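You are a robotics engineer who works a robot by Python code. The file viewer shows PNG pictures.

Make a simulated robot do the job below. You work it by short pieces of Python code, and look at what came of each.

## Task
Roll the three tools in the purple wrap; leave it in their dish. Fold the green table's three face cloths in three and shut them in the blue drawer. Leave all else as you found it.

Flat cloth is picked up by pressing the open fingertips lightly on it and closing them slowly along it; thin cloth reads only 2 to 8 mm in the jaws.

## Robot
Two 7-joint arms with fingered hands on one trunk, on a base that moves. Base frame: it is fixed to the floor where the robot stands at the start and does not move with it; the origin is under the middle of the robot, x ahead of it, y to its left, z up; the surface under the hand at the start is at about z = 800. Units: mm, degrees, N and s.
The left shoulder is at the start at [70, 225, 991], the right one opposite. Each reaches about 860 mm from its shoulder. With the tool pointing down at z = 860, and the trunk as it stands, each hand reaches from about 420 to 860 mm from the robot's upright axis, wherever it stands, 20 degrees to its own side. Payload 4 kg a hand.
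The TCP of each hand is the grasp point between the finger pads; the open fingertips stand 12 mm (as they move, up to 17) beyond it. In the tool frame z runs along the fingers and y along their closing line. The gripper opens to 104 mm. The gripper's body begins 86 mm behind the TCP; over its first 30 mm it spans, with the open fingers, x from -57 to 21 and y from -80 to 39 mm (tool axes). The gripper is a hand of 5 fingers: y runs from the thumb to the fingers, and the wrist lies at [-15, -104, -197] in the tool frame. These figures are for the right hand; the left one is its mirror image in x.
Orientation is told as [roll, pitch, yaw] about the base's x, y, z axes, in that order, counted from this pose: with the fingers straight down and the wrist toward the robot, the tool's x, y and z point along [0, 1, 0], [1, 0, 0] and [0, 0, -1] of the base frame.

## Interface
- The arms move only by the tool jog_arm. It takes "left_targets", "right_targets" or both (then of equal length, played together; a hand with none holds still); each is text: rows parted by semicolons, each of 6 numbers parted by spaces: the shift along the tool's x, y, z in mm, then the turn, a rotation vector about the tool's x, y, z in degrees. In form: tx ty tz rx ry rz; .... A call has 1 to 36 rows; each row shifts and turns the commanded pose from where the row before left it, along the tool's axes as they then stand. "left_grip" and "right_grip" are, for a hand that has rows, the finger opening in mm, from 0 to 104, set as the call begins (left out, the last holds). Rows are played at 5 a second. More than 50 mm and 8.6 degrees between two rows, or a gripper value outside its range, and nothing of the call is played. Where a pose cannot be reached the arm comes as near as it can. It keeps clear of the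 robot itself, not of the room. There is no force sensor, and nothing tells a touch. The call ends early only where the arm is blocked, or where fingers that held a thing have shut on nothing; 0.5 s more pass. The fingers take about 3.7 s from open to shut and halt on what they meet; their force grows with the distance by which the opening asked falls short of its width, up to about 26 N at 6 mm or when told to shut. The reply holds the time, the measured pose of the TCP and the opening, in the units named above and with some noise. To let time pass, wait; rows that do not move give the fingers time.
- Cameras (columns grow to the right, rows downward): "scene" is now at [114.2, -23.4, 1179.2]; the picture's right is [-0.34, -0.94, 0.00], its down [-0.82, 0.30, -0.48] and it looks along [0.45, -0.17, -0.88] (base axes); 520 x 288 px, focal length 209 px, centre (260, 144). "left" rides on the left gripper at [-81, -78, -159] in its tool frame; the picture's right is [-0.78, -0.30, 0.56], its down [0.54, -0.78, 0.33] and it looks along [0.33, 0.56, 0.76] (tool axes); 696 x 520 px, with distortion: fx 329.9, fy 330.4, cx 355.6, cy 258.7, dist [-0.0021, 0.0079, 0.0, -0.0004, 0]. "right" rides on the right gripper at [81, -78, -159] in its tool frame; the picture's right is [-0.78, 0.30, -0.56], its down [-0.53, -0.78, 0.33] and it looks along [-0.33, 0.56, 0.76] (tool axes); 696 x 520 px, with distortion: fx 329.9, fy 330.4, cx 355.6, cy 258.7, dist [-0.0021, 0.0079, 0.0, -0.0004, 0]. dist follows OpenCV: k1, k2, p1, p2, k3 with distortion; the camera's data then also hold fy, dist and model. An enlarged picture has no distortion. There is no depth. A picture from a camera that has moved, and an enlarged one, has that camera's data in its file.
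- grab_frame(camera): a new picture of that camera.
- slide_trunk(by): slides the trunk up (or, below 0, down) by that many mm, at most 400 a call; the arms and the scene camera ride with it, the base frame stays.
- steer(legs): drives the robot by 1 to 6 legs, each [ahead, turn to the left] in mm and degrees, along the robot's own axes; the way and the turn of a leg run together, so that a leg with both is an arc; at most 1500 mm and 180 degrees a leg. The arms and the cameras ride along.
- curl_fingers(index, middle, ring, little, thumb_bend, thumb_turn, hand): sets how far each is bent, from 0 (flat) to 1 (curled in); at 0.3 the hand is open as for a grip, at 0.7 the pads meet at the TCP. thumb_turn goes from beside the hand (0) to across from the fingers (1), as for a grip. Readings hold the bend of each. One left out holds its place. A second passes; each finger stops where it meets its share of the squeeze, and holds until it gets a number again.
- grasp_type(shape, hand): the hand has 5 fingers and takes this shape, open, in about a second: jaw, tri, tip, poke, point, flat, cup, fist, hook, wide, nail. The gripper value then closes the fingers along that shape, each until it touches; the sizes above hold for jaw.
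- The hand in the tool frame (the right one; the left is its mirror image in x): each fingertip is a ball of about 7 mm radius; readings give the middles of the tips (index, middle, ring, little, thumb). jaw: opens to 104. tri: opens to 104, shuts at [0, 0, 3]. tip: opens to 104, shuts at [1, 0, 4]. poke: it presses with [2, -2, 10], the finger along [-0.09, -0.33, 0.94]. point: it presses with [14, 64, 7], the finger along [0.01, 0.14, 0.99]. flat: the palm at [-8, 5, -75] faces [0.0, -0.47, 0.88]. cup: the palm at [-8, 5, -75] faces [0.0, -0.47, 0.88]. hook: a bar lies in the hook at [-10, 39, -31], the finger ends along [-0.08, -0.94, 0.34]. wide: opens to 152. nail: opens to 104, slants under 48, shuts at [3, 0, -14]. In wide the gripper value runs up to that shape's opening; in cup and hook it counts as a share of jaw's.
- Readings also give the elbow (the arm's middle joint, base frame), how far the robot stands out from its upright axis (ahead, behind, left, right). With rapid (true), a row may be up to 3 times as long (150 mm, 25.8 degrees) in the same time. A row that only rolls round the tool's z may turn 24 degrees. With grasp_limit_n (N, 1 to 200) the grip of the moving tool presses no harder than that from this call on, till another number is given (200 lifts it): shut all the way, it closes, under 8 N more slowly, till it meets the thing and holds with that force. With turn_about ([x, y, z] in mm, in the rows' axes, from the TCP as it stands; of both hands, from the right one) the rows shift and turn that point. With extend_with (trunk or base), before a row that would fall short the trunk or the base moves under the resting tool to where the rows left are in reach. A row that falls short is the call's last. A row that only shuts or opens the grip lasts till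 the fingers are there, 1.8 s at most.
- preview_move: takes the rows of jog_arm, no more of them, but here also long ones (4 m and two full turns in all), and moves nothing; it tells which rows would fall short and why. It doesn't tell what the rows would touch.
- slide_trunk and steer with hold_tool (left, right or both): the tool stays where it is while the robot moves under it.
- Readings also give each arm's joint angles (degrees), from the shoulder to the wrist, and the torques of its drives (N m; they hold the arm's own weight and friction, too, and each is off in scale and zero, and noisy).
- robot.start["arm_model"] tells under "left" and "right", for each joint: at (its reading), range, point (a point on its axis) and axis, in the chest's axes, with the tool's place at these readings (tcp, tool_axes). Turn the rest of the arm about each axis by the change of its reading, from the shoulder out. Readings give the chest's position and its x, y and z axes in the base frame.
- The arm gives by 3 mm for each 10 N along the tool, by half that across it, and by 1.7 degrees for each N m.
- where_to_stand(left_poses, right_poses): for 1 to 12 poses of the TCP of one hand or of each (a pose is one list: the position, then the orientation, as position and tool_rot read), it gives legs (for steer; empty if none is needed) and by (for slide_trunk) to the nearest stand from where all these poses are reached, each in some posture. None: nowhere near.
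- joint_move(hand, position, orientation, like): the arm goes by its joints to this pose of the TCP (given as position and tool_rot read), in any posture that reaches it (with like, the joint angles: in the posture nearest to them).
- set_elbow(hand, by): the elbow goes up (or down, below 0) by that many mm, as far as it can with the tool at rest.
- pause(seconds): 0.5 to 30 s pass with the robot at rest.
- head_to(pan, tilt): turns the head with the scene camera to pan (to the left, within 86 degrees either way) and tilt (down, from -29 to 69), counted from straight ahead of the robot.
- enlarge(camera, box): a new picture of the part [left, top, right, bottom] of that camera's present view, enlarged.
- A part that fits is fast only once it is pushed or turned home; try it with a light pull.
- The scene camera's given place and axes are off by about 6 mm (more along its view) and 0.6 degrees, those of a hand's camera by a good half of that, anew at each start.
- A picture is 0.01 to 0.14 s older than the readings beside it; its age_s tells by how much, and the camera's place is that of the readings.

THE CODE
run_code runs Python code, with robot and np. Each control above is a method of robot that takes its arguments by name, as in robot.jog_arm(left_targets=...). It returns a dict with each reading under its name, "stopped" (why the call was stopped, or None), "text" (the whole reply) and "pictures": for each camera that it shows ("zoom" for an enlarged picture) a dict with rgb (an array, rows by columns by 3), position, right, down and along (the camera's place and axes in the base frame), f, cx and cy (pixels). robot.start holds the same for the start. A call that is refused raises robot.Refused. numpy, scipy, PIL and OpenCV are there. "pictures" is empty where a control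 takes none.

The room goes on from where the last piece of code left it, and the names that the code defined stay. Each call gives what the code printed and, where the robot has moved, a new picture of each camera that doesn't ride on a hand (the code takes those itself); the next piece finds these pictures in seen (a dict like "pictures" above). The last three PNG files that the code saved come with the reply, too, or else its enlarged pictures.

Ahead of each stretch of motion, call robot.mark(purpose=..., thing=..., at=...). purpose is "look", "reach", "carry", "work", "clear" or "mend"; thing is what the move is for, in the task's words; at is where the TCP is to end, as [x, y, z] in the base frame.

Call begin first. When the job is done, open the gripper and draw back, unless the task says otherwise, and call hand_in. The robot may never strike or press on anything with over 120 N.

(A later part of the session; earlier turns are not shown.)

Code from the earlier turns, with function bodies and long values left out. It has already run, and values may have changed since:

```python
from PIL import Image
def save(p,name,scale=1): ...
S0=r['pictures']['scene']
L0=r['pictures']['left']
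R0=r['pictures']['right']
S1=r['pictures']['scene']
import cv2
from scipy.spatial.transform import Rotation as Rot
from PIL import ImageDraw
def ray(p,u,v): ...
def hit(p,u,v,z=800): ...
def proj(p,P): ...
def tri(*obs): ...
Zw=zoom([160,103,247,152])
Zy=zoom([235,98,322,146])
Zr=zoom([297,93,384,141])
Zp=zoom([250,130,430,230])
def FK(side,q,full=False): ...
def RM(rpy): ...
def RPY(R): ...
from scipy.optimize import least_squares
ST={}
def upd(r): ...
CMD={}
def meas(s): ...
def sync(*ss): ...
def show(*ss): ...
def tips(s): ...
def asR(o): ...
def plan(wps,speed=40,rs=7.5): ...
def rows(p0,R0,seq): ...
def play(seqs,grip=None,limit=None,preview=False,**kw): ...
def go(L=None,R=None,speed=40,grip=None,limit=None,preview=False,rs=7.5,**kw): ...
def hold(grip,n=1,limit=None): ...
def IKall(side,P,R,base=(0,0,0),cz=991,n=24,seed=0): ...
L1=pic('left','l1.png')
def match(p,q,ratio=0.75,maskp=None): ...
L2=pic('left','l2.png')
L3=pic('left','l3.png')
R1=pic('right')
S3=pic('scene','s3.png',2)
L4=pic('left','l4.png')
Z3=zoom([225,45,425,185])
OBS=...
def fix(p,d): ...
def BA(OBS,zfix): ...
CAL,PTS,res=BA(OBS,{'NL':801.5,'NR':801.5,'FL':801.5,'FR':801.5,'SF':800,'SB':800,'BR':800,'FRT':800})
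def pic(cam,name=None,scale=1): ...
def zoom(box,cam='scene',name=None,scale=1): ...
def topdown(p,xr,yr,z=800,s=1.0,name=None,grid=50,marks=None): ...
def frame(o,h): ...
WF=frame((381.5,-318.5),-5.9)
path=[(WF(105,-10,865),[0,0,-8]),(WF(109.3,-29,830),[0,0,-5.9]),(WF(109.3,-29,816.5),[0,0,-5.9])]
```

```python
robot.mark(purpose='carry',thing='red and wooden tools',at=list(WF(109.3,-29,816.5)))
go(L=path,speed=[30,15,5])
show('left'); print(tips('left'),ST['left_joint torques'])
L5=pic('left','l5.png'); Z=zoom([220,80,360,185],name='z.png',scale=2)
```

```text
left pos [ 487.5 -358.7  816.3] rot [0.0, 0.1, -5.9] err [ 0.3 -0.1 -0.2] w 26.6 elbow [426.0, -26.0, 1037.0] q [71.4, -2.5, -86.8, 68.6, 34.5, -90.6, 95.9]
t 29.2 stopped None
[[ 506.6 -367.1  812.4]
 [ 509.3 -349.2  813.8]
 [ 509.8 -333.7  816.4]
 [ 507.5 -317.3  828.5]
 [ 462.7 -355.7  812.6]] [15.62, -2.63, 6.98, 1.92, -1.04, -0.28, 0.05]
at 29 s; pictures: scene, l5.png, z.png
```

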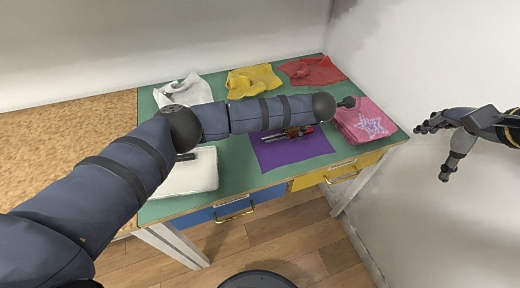

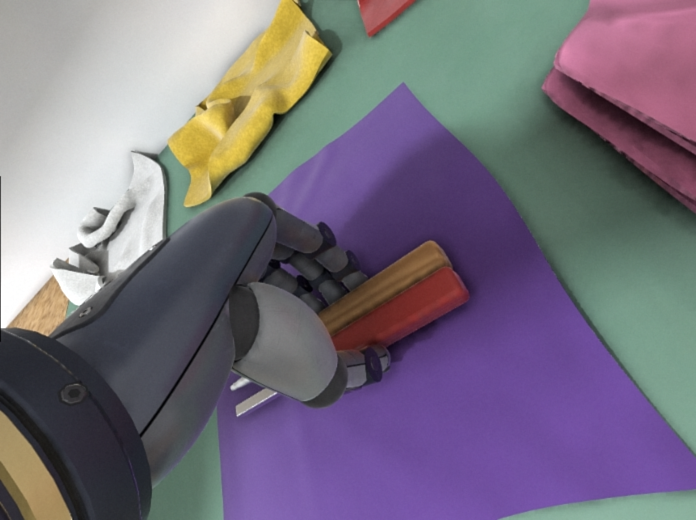

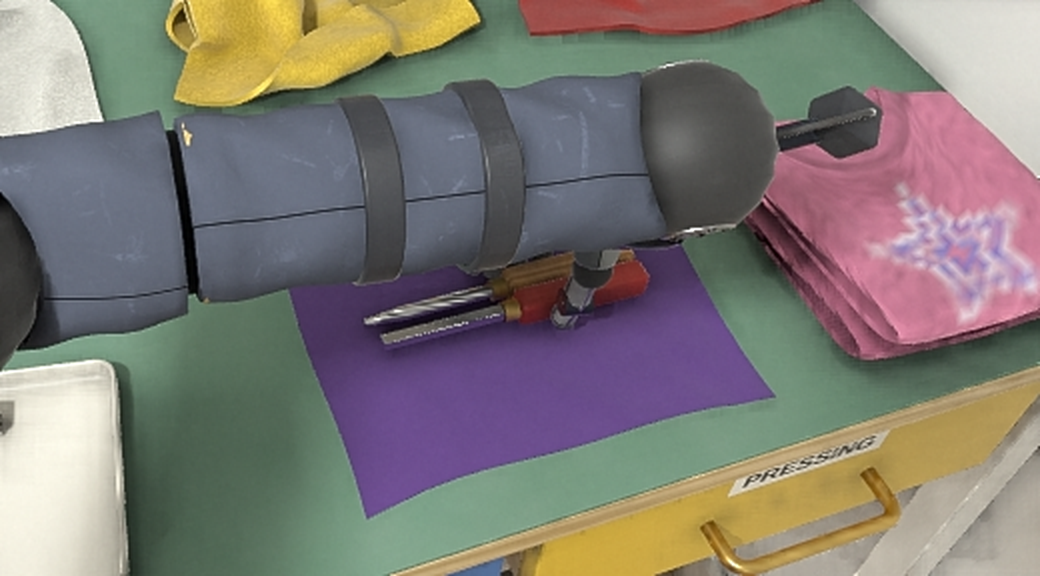

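```python
robot.mark(purpose='clear',thing='red and wooden tools',at=list(WF(109.3,-29,870)))
go(L=[(WF(109.3,-29,815.5),[0,0,-5.9])]*1,speed=1,grip={'left':42})
hold({'left':42},2)
print(ST['left_gripper_width'])
Lc1=fix(L1,CAL['left']);Lc0=fix(L0,CAL['left'])
print(hit(Lc0,453,221,818),hit(Lc0,586,174,818))
robot.mark(purpose='reach',thing='black tool',at=[541,25,817])
go(L=[(WF(109.3,-29,850),[0,0,-5.9]),([510,-220,880],[0,0,-9]),([538,10,875],[0,0,-14.5]),([539.5,27,858],[0,0,-14.5])],speed=[18,45,45,20])
show('left')
L6=pic('left','l6.png')
topdown(L6,(440,620),(-100,160),818,4,'t.png',grid=20,marks=tips('left'))
Z=zoom([220,80,360,185],name='z.png',scale=2)
```

```text
42.1
[546.   50.2 818. ] [522. -29. 818.]
left pos [539.5  28.5 857.2] rot [-0.2, 0.3, -14.4] err [ 0.   1.5 -0.8] w 41.0 elbow [419.0, 376.0, 1097.0] q [65.8, 73.2, -82.2, 131.9, 38.0, -75.3, 81.8]
t 34.2 stopped None
at 34 s; pictures: scene, l6.png, t.png, z.png
```

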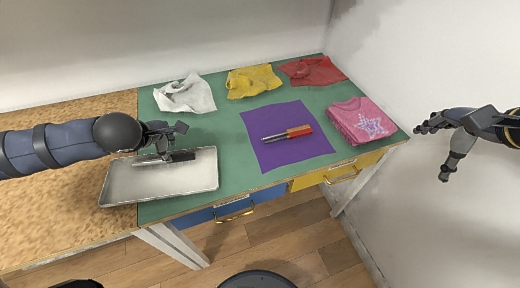

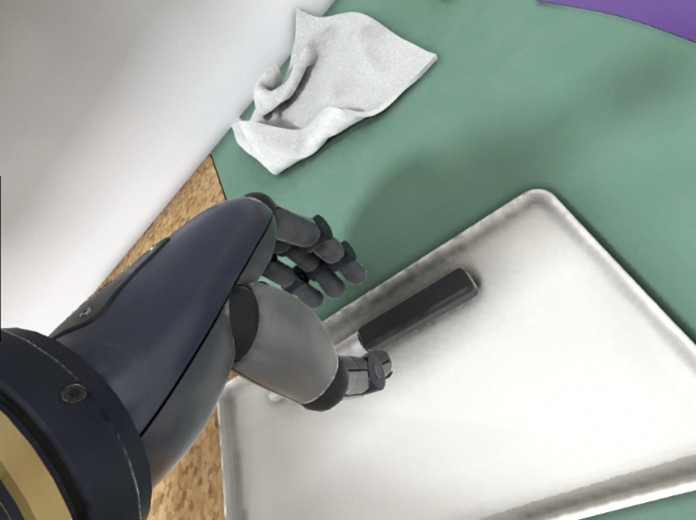

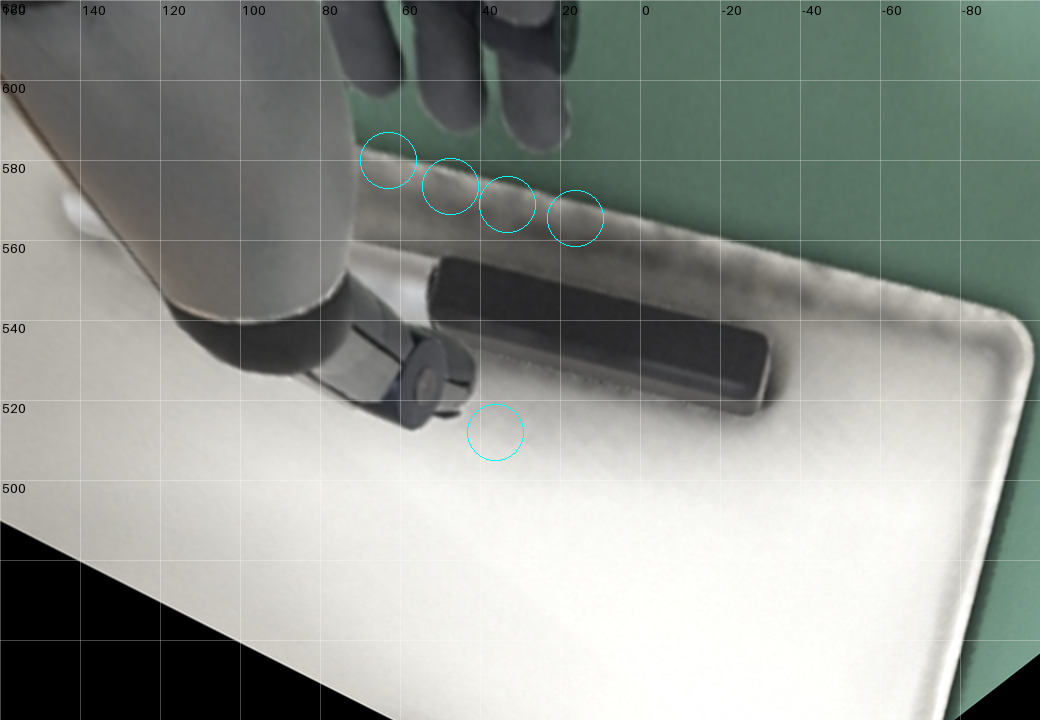

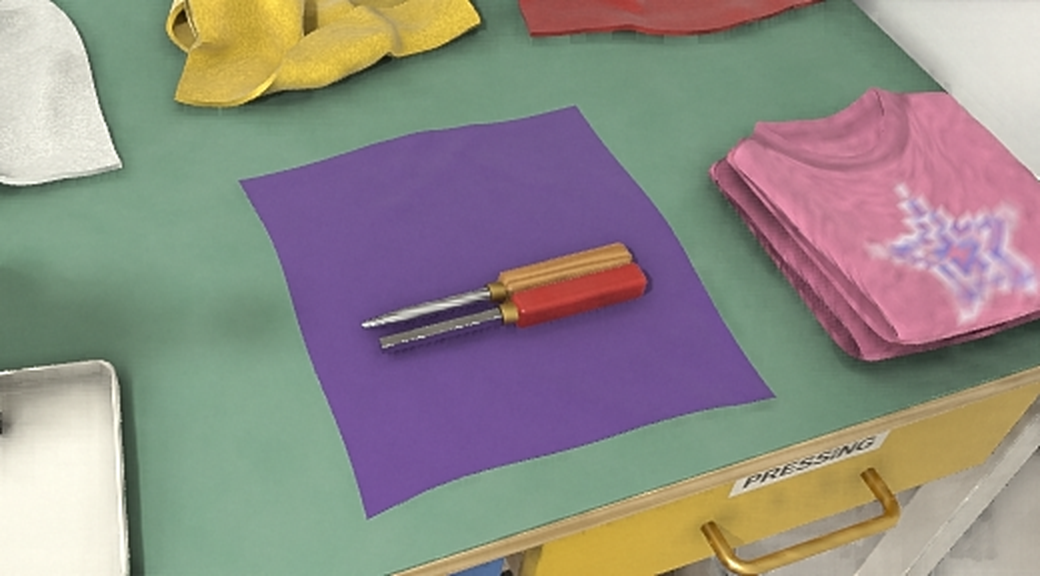

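```python
print(ST['left_fingertips'])
P=np.array([541.2,27.5,818])
go(L=[(P+[0,0,14],[0,0,-13.5]),(P,[0,0,-13.5])],speed=[7,5],grip={'left':23})
show('left'); print(ST['left_fingertips'])
L7=pic('left','l7.png')
```

```text
[[-5.5, 28.2, 4.5], [11.8, 27.4, 4.1], [26.7, 28.1, 0.7], [43.2, 30.5, -12.1], [0.6, -28.5, 3.8]]
left pos [540.8  27.5 819.2] rot [-0.2, -0.2, -13.6] err [-0.4  0.   1.2] w 23.8 elbow [421.0, 370.0, 1082.0] q [60.8, 71.2, -84.3, 129.1, 30.8, -72.6, 85.5]
t 36.1 stopped None
[[-6.1, 19.1, 4.0], [10.8, 17.0, 3.5], [27.0, 18.9, 0.0], [43.0, 21.4, -12.6], [0.3, -19.9, 3.2]]
at 36 s; pictures: scene, l7.png
```

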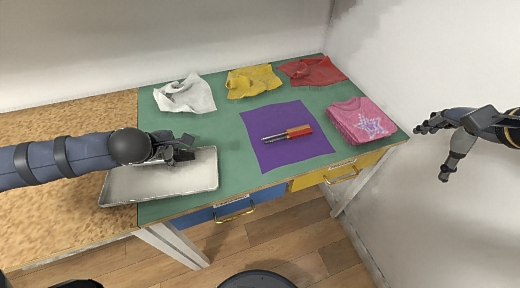

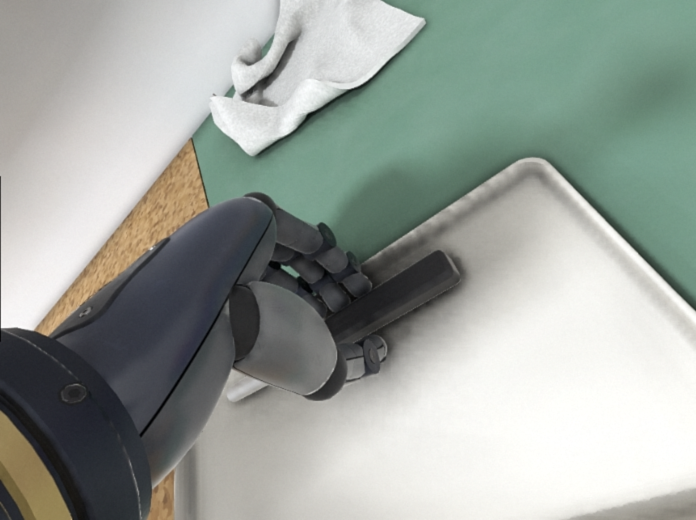

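```python
hold({'left':0},1,limit=18)
show('left'); print(ST['left_fingertips']); gB=meas('left')[0].copy()
L8=pic('left','l8.png')
assert ST['left_gripper_width']>8
Zt=zoom([220,80,360,185])
topdown(Zt,(430,550),(-450,-210),817,5,'t.png',grid=20)
robot.mark(purpose='carry',thing='black tool',at=list(WF(109,-29,834)))
go(L=[(P+[-2,0,40],[0,0,-13.5]),([515,-150,880],[0,0,-10]),(WF(109,-20,870),[0,0,-5.9]),(WF(109,-29,852),[0,0,-5.9])],speed=[15,40,40,15])
show('left')
L9=pic('left','l9.png')
```

```text
left pos [540.9  28.1 818.2] rot [-0.2, 0.0, -13.6] err [-0.3  0.6  0.2] w 12.1 elbow [421.0, 370.0, 1082.0] q [60.8, 71.3, -84.4, 129.1, 30.9, -72.5, 85.5]
t 37.3 stopped None
[[-6.1, 14.1, 3.7], [10.8, 12.6, 4.4], [27.9, 10.7, -0.2], [42.9, 9.9, -11.7], [-0.9, -13.5, 2.5]]
left pos [ 487.2 -358.   851.9] rot [0.1, 0.1, -6.2] err [ 0.3  0.6 -0.1] w 11.5 elbow [434.0, -26.0, 1059.0] q [75.1, -1.8, -86.1, 71.1, 37.9, -93.3, 95.5]
t 40.9 stopped None
at 41 s; pictures: scene, l8.png, t.png, l9.png
```

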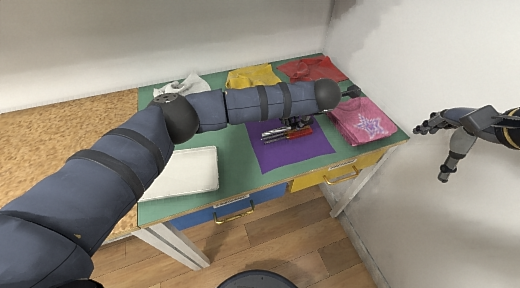

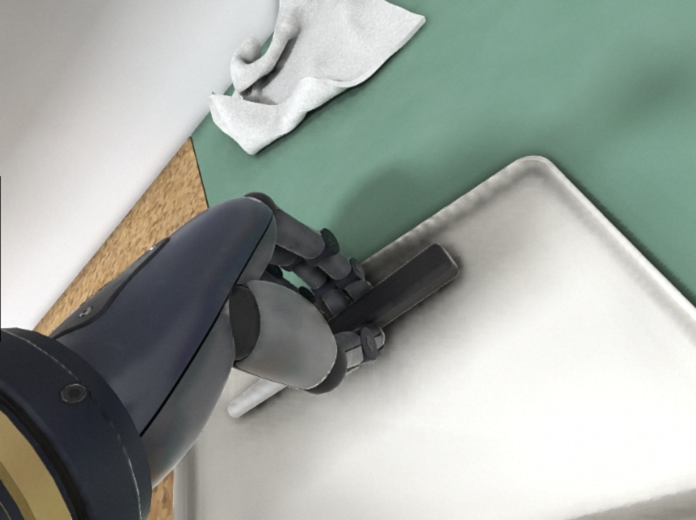

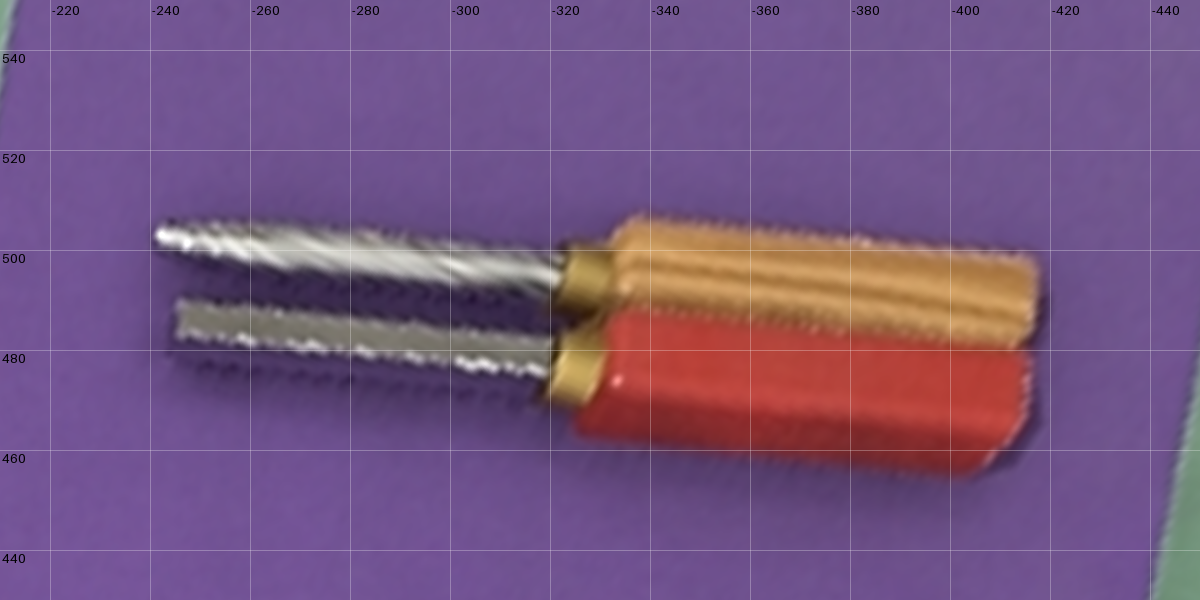

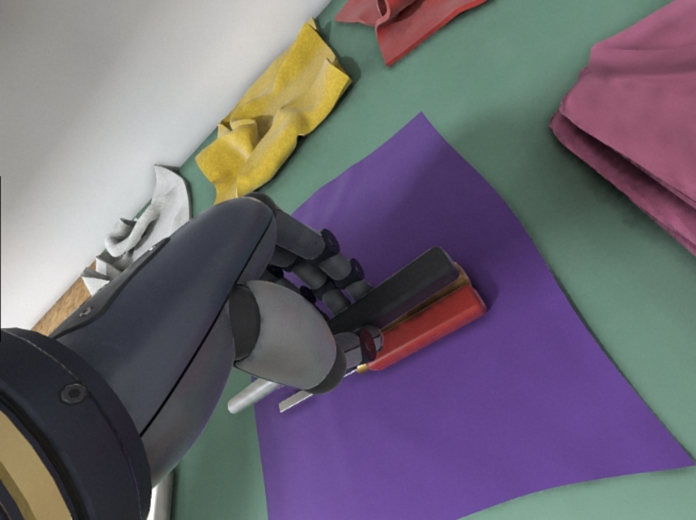

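```python
print(ST['left_fingertips'])
topdown(L9,(430,550),(-450,-210),852,5,'t.png',grid=20,marks=tips('left'))
topdown(L9,(430,550),(-450,-210),817,5,'t2.png',grid=20)
Z=zoom([245,105,335,165],name='z.png',scale=2)
```

```text
[[-7.3, 12.7, 4.7], [10.8, 12.6, 4.4], [26.8, 12.8, 0.6], [42.9, 9.9, -11.7], [-0.2, -13.7, 3.2]]
at 41 s; pictures: t.png, t2.png, z.png
```

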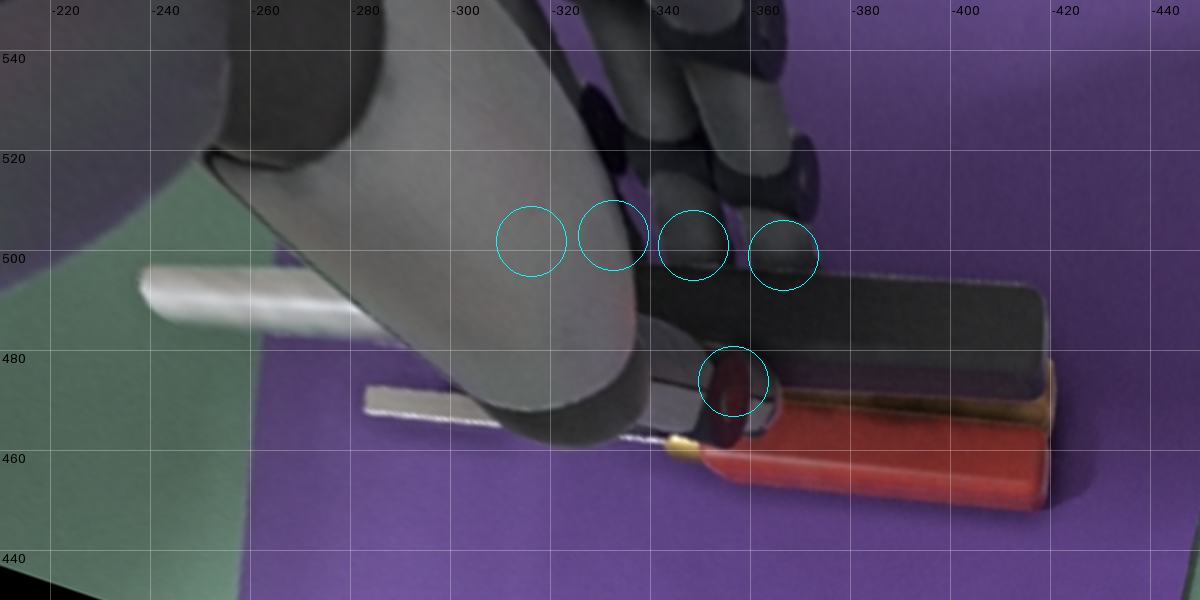

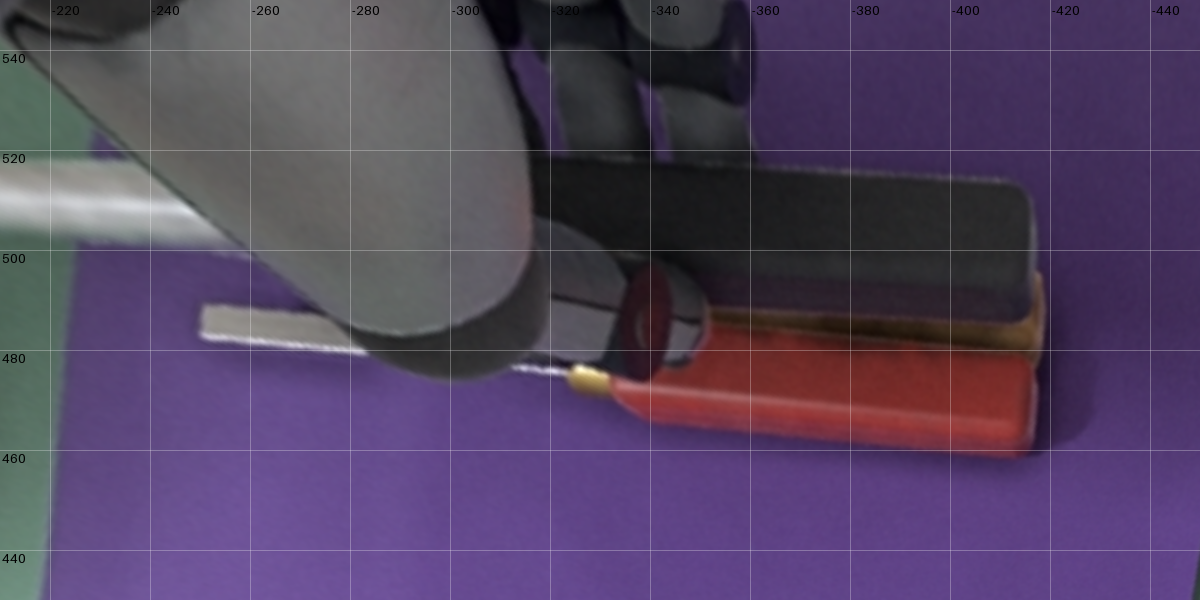

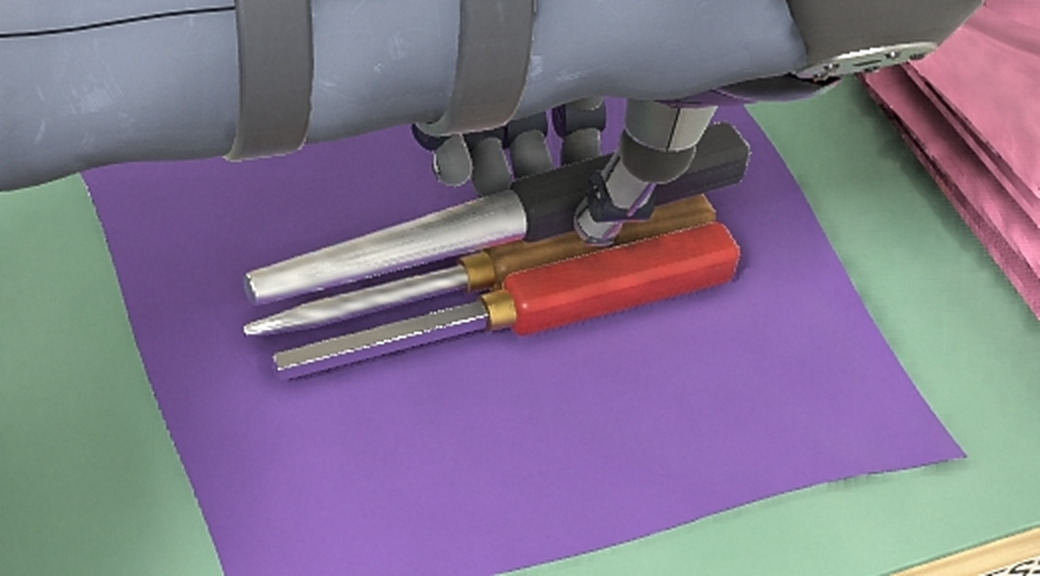

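```python
Pb=np.array([484.4,-357,833])
go(L=[(Pb+[0,0,6],[0,0,-8.6]),(Pb,[0,0,-8.6])],speed=[7,3])
show('left'); print(tips('left'))
L9=pic('left','l9.png')
Z=zoom([245,105,335,165],name='z.png',scale=2)
```

```text
left pos [ 484.8 -357.2  833. ] rot [0.1, 0.2, -8.6] err [ 0.4 -0.2 -0. ] w 11.5 elbow [434.0, -21.0, 1049.0] q [73.4, -1.1, -87.2, 71.7, 36.5, -90.8, 94.6]
t 42.0 stopped None
[[ 497.2 -365.1  829.6]
 [ 498.9 -348.4  828.6]
 [ 501.5 -332.6  832.4]
 [ 501.  -316.3  844.7]
 [ 471.2 -355.3  829.8]]
at 42 s; pictures: scene, l9.png, z.png
```

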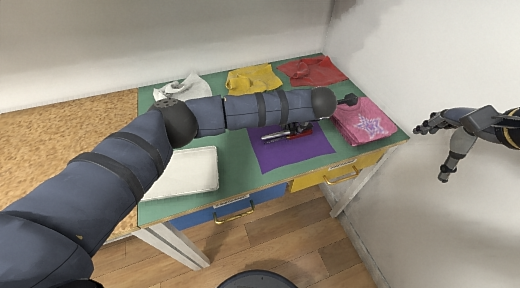

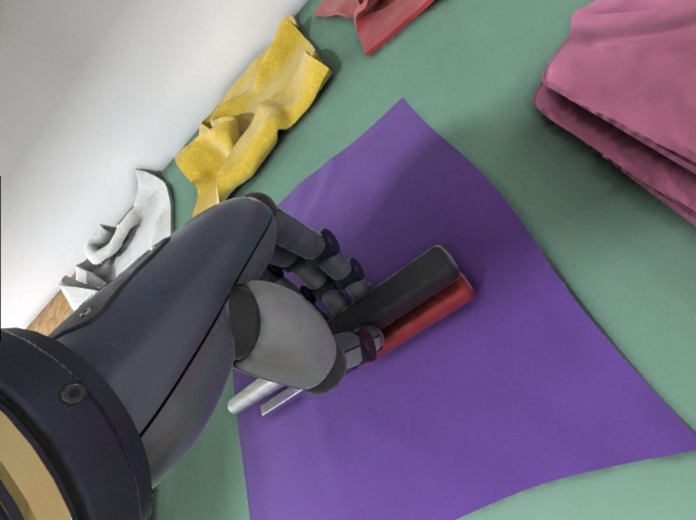

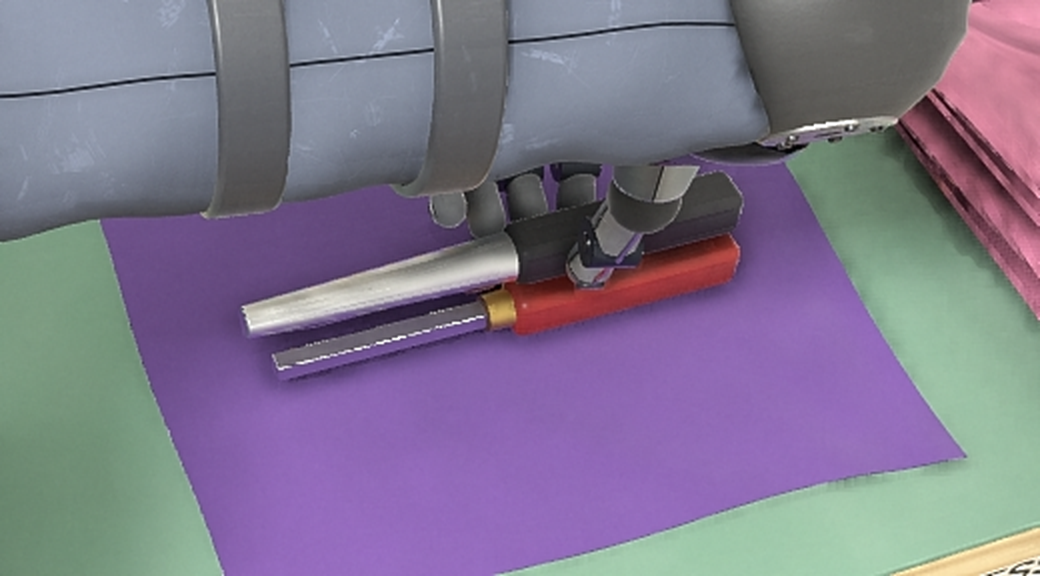

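```python
def hand_spheres(s,p,R):
    m=1 if s=='right' else -1
    S=[([81*m,-78,-159],32),([45*m,-85,-165],20),([-15*m,-104,-197],50),([-15*m,-70,-140],42),([-15*m,-30,-105],42),([-15*m,15,-80],38),([-15*m,30,-40],32),([0,-40,-55],20),([0,0,-5],20)]
    return [(p+R@np.array(c,float),r) for c,r in S]
def clearance(seqs):
    n=len(next(iter(seqs.values()))); out=[]
    for i in range(n):
        A=hand_spheres('left',*(seqs['left'][i] if 'left' in seqs else CMD['left'])); B=hand_spheres('right',*(seqs['right'][i] if 'right' in seqs else CMD['right']))
        out.append(int(min(np.linalg.norm(a-b)-ra-rb for a,ra in A for b,rb in B)))
    return out
Lp=[(Pb+[0,0,32],[0,0,-8.6]),(WF(50,50,872),[0,0,-60]),(WF(14,91,860),[0,0,-95.9]),(WF(12,91,835),[0,0,-95.9])]
Rp=[([205,-482,985],[0,0,-34]),([270,-460,930],[0,0,-65]),(WF(5,-96,865),[0,0,-92]),(WF(17,-91,835),[0,0,-95.9])]
sq=plan({'left':Lp,'right':Rp},[16,40,40,18]); print(clearance(sq))
play(sq,preview=True)
```

```text
[133, 129, 126, 119, 101, 75, 57, 51, 58, 72, 91, 71, 61, 51, 40, 36]
16 rows: every row is in reach
left fingertips at the last pose, as now bent (base frame): [[396.0, -241.0, 831.0], [413.0, -243.0, 831.0], [429.0, -243.0, 835.0], [445.0, -243.0, 847.0], [405.0, -215.0, 832.0]]
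right fingertips at the last pose, as now bent (base frame): [[389.0, -469.0, 832.0], [372.0, -468.0, 831.0], [355.0, -466.0, 835.0], [341.0, -463.0, 854.0], [395.0, -352.0, 833.0]]
at 42 s; pictures: scene
```

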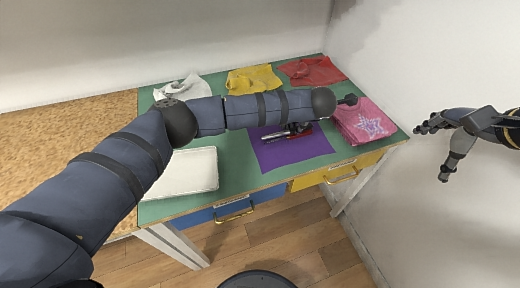

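```python
def ori(yaw,tilt=0,h=-5.9,side=0):
    # yaw in base; tilt about the frame's v axis (+: wrist goes forward); side about the u axis (+: wrist goes right)
    v=np.array([-np.sin(np.radians(h)),np.cos(np.radians(h)),0]); u=np.array([np.cos(np.radians(h)),np.sin(np.radians(h)),0])
    return Rot.from_rotvec(u*np.radians(side)).as_matrix()@Rot.from_rotvec(v*np.radians(tilt)).as_matrix()@RM([0,0,yaw])
arc=[(12,811,0),(24,836,2),(52,866,6),(92,877,11),(122,864,15),(135,847,15)]
Lq=Lp+[(WF(12,91,811),ori(-95.9))]+[(WF(u,75,z),ori(-95.9,t)) for u,z,t in arc]
Rq=Rp+[(WF(17,-91,811),ori(-95.9))]+[(WF(u+3,-75,z),ori(-95.9,t)) for u,z,t in arc]
sq=plan({'left':Lq,'right':Rq},40); print(clearance(sq))
play(sq,preview=True)
```

```text
[128, 122, 112, 88, 65, 52, 51, 60, 77, 91, 72, 64, 46, 36, 12, 12, 12, 12, 13]
19 rows: every row is in reach
left fingertips at the last pose, as now bent (base frame): [[515.0, -270.0, 845.0], [532.0, -271.0, 840.0], [548.0, -272.0, 840.0], [567.0, -272.0, 847.0], [524.0, -243.0, 844.0]]
right fingertips at the last pose, as now bent (base frame): [[510.0, -465.0, 843.0], [494.0, -464.0, 846.0], [478.0, -462.0, 855.0], [469.0, -459.0, 877.0], [517.0, -348.0, 845.0]]
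at 42 s; pictures: scene
```

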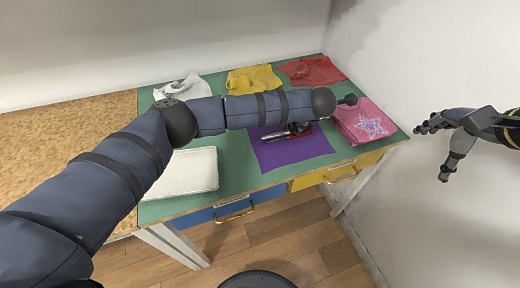

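```python
robot.mark(purpose='clear',thing='black tool',at=list(Pb+[0,0,32]))
hold({'left':34},3)
print(ST['left_gripper_width'])
robot.mark(purpose='reach',thing='purple wrap, near edge',at=list(WF(12,91,811)))
go(L=Lp,R=Rp,speed=[16,40,40,18],grip={'right':34})
show(); print(ST['left_fingertips'],ST['right_fingertips'])
La=pic('left','l.png'); Ra=pic('right','r.png')
Z=zoom([200,60,400,200],name='z.png',scale=2)
```

```text
32.4
left pos [ 403.7 -228.7  834.4] rot [-0.2, -0.2, -96.0] err [ 0.9  0.5 -0.6] w 32.6 elbow [496.0, 175.0, 1072.0] q [75.9, 35.3, -93.3, 110.1, 67.2, -46.9, 13.6]
right pos [ 389.9 -410.4  834.6] rot [-0.2, -0.2, -96.1] err [ 0.8  0.4 -0.4] w 34.9 elbow [140.0, -490.0, 1072.0] q [76.9, 26.5, -92.2, 96.1, -128.6, 110.2, -46.6]
t 47.5 stopped None
[[-6.2, 24.3, 4.0], [10.7, 24.4, 3.8], [28.3, 24.2, 0.1], [42.8, 25.8, -12.1], [1.0, -25.1, 3.4]] [[5.4, 24.9, 4.0], [-11.1, 24.6, 4.1], [-26.4, 25.4, 0.5], [-43.4, 27.2, -12.1], [0.2, -24.9, 2.8]]
at 47 s; pictures: scene, l.png, r.png, z.png
```

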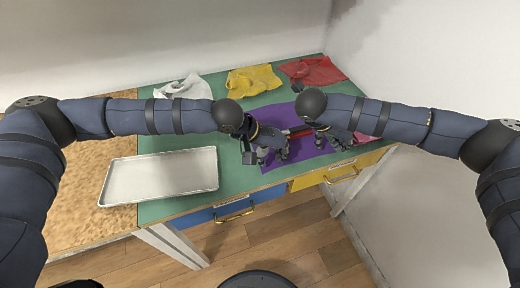

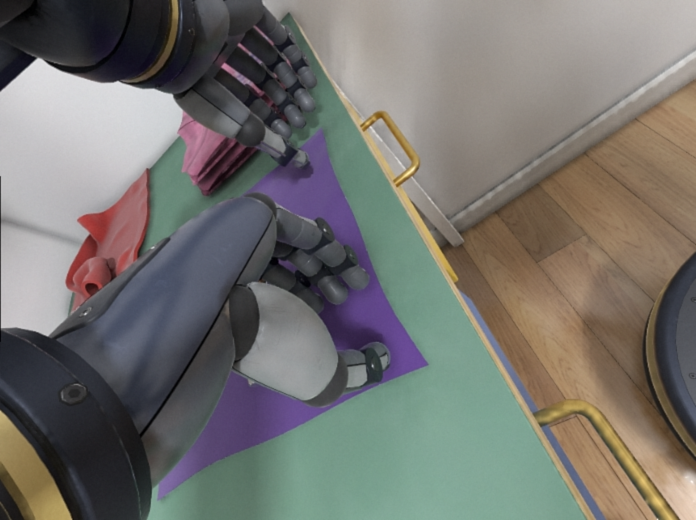

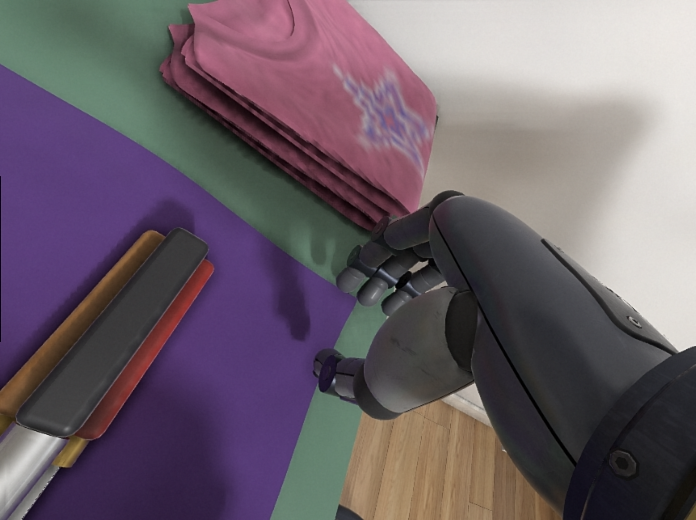

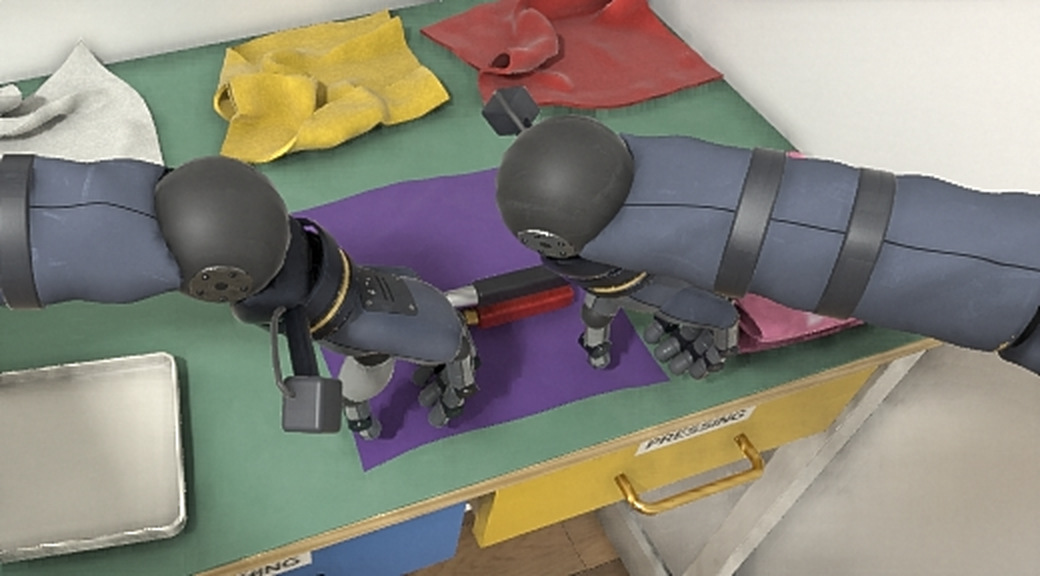

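```python
mk=np.r_[tips('left'),tips('right')]
topdown(La,(340,540),(-480,-170),801.5,3,'t.png',grid=20,marks=mk)
topdown(Ra,(340,540),(-480,-170),801.5,3,'t2.png',grid=20,marks=mk)
print(hit(La,428,365,801.5),hit(La,323,127,801.5),hit(La,158,499,801.5))
print(ST['left_joint torques'],ST['right_joint torques'])
```

```text
[ 392.6 -193.7  801.5] [ 367.9 -444.9  801.5] [ 665.1 -223.9  801.5]
[12.4, -0.04, 8.77, 1.59, -0.28, 0.85, 0.1] [17.06, 0.89, 6.22, 1.47, -0.3, 0.78, 0.15]
at 47 s; pictures: t.png, t2.png
```

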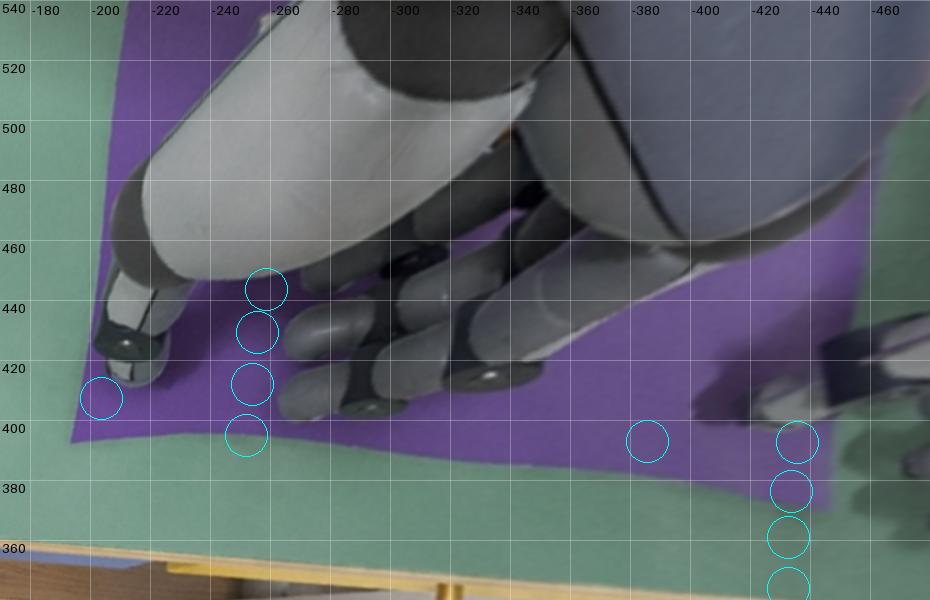

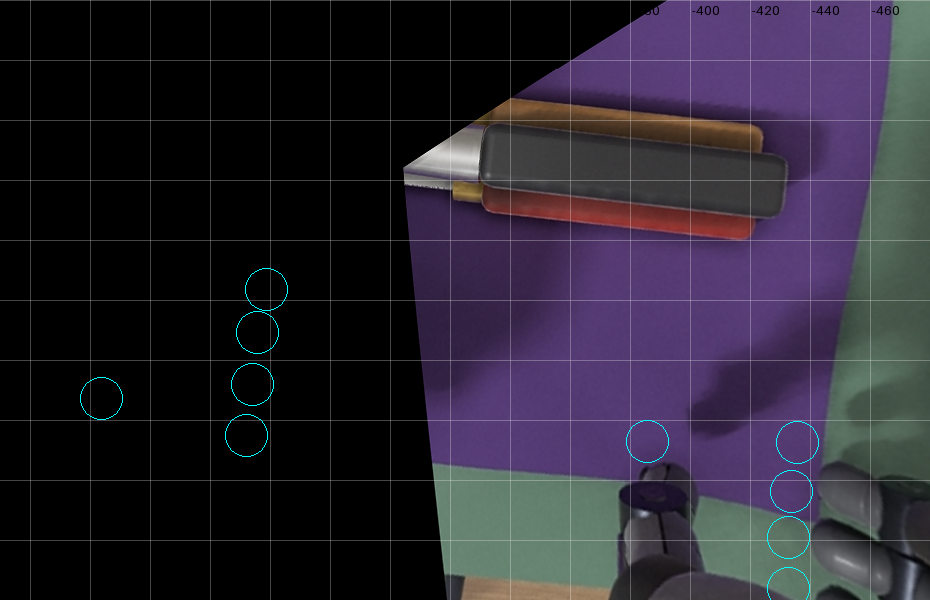

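```python
def o2(yaw,eq=1.0):
    # small turn about tool x so that thumb and fingers touch together
    return RM([0,0,yaw])@Rot.from_euler('x',-eq,degrees=True).as_matrix()
oL=o2(-95.9);oR=o2(-95.9,1.3)
print((oL@np.array([[0,-25,3.3],[0,25,4.0]]).T)[2])
go(L=[(WF(17,91,818),oL),(WF(17,91,811),oL)],R=[(WF(18,-91,818),oR),(WF(18,-91,811),oR)],speed=[9,3])
show(); print(tips('left')); print(tips('right'))
print(ST['left_joint torques'],ST['right_joint torques'])
La=pic('left','l.png'); Ra=pic('right','r.png')
```

```text
[-3.7 -3.6]
left pos [ 408.  -229.1  812.7] rot [0.2, -0.9, -96.0] err [0.2 0.6 1.7] w 32.8 elbow [493.0, 176.0, 1060.0] q [73.5, 35.2, -94.2, 108.1, 64.9, -44.1, 12.5]
right pos [ 390.8 -410.4  812.8] rot [0.2, -1.3, -96.0] err [0.7 0.5 1.8] w 35.3 elbow [152.0, -485.0, 1092.9] q [81.7, 24.6, -102.8, 94.4, -124.4, 103.4, -41.6]
t 48.7 stopped None
[[ 399.3 -252.7  809.1]
 [ 416.1 -254.5  809.3]
 [ 433.6 -256.1  813.1]
 [ 447.8 -259.   825.4]
 [ 411.6 -204.3  808.9]]
[[ 393.6 -435.8  809.4]
 [ 377.2 -433.8  809.2]
 [ 361.9 -432.9  812.8]
 [ 344.8 -432.6  825.4]
 [ 393.6 -385.7  809.4]]
[11.15, -0.35, 6.78, 0.81, 0.03, 0.32, 0.12] [15.94, 0.74, 5.16, 1.37, -0.19, 0.62, 0.15]
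at 49 s; pictures: scene, l.png, r.png
```

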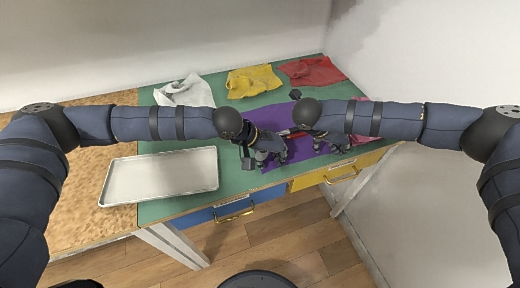

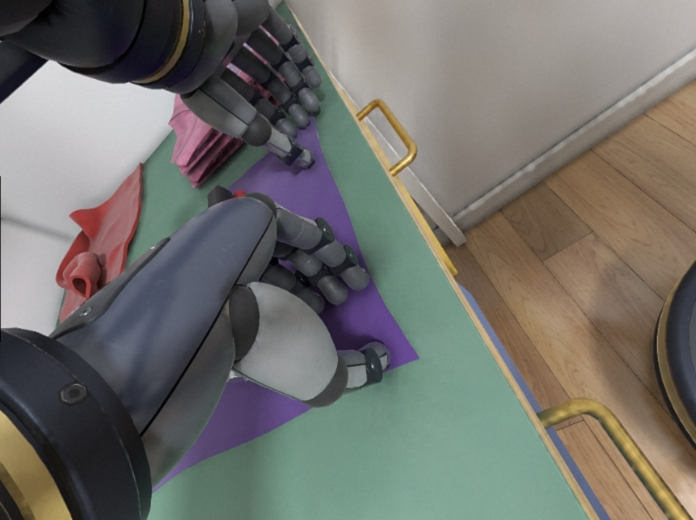

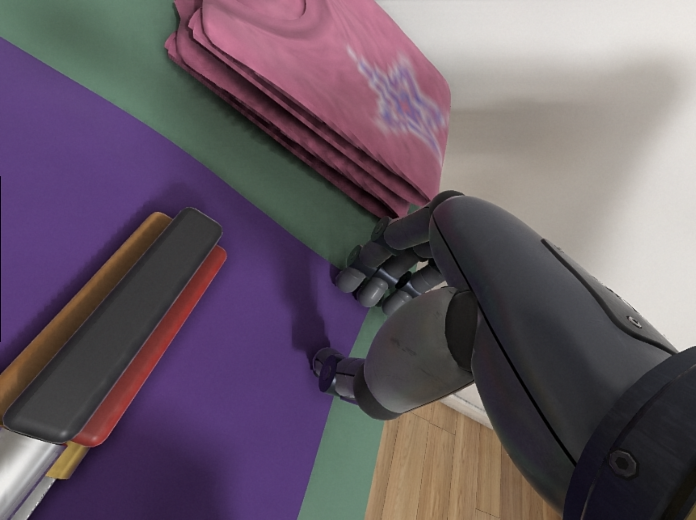

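```python
robot.mark(purpose='work',thing='purple wrap, near edge',at=list(WF(17,77,811)))
sq={'left':[(WF(17,91-14*k/5,811.2),oL) for k in range(1,6)],'right':[(WF(18,-91+14*k/5,811.2),oR) for k in range(1,6)]}
play(sq,grip={'left':0,'right':0},limit=20)
show(); print(ST['left_fingertips'],ST['right_fingertips'])
La=pic('left','l.png'); Ra=pic('right','r.png')
Z=zoom([230,110,350,185],name='z.png',scale=2)
```

```text
left pos [ 406.8 -242.7  813.4] rot [0.1, -0.8, -95.9] err [0.5 1.  2.2] w 0.0 elbow [493.0, 163.0, 1059.0] q [73.7, 32.9, -93.9, 106.2, 65.1, -44.6, 12.8]
right pos [ 391.6 -396.2  813.4] rot [0.0, -1.4, -96.0] err [0.1 0.7 2.2] w 0.0 elbow [163.0, -478.0, 1103.0] q [84.0, 22.4, -105.7, 94.7, -121.3, 102.7, -38.7]
t 50.1 stopped None
[[-7.0, 2.5, 3.8], [11.2, 3.2, 5.1], [27.6, 4.1, 1.2], [43.5, 4.7, -12.1], [-0.2, -10.9, 4.4]] [[5.6, 8.4, 5.2], [-11.3, 6.1, 4.6], [-28.1, 3.0, 0.6], [-43.4, 7.2, -12.2], [0.4, -11.8, 4.1]]
at 51 s; pictures: scene, l.png, r.png, z.png
```

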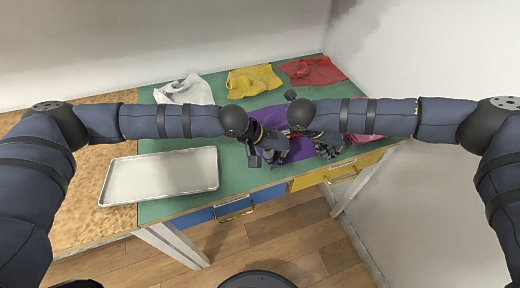

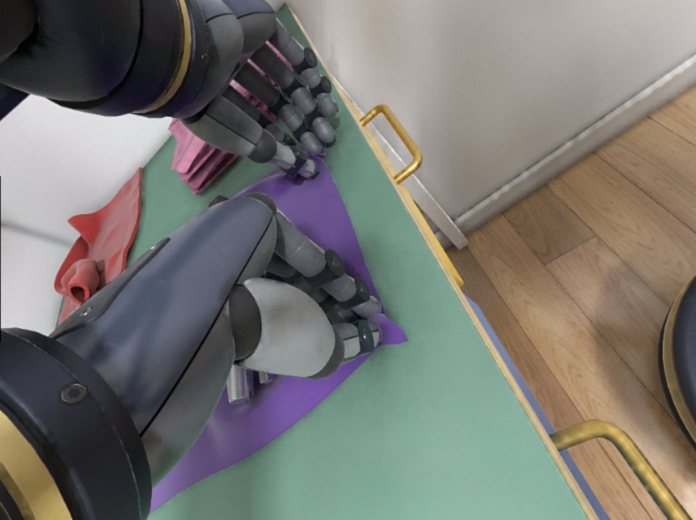

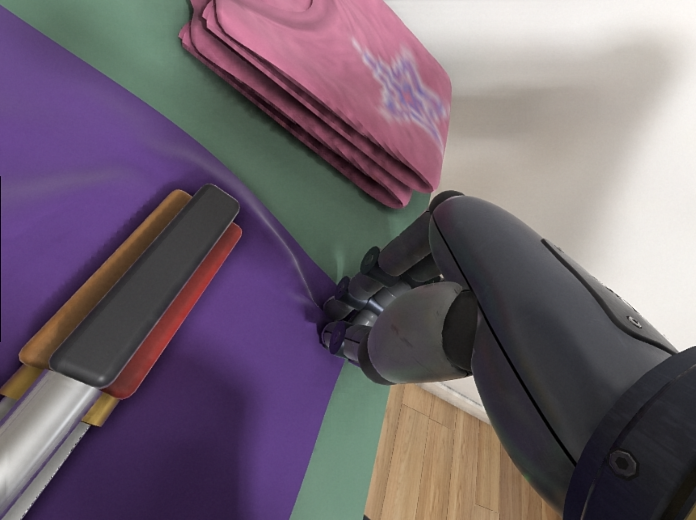

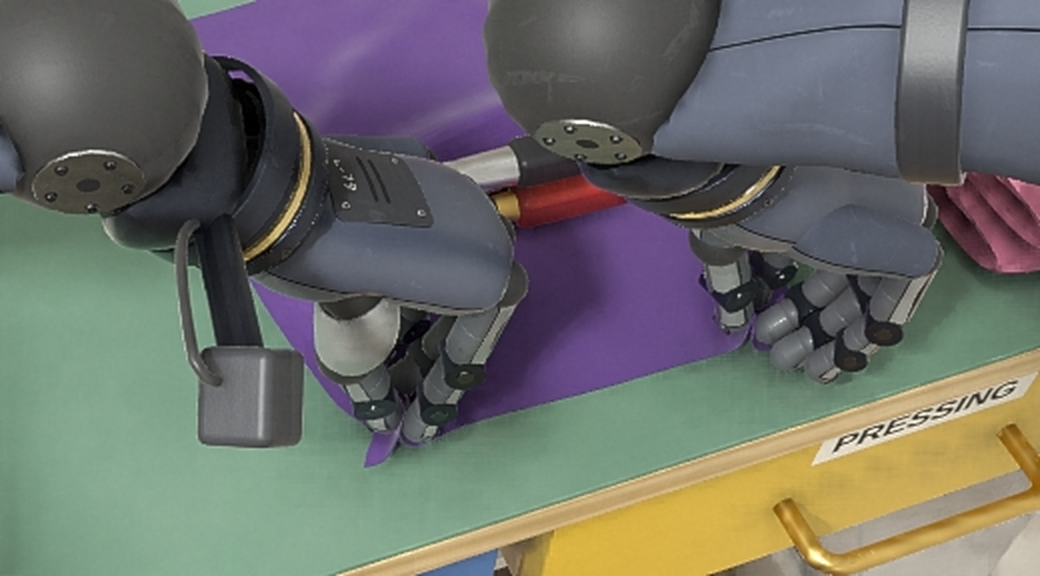

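```python
def o3(yaw,tilt,eq=1.0,h=-5.9): return ori(yaw,tilt,h)@Rot.from_euler('x',-eq,degrees=True).as_matrix()
robot.mark(purpose='work',thing='purple wrap, near edge over the tools',at=list(WF(133,77,847)))
a1=[(20,823,1),(31,843,3)]
go(L=[(WF(u,77,z),o3(-95.9,t)) for u,z,t in a1],R=[(WF(u+1,-77,z),o3(-95.9,t)) for u,z,t in a1],speed=10)
show(); print(ST['left_fingertips'],ST['right_fingertips'])
La=pic('left','l.png'); Ra=pic('right','r.png')
Z=zoom([230,110,350,185],name='z.png',scale=2)
```

```text
left pos [ 420.9 -244.8  843.9] rot [-3.3, -1.0, -96.0] err [0.6 0.3 0.9] w 0.0 elbow [497.0, 166.0, 1073.0] q [77.1, 33.9, -91.3, 104.2, 76.8, -46.3, 6.4]
right pos [ 406.1 -398.   843.8] rot [-3.0, -1.2, -96.0] err [0.7 0.4 0.8] w 0.0 elbow [176.0, -469.0, 1133.0] q [90.4, 19.7, -107.6, 90.9, -113.5, 102.9, -42.8]
t 51.9 stopped None
[[-8.9, 1.8, 4.0], [8.9, 2.7, 4.4], [28.3, -0.3, 1.3], [41.2, 1.6, -11.7], [1.3, -6.5, 2.9]] [[3.5, 4.0, 3.6], [-11.9, 1.4, 4.9], [-27.9, 0.3, 1.7], [-43.0, 1.9, -12.3], [-1.2, -7.3, 3.1]]
at 52 s; pictures: scene, l.png, r.png, z.png
```

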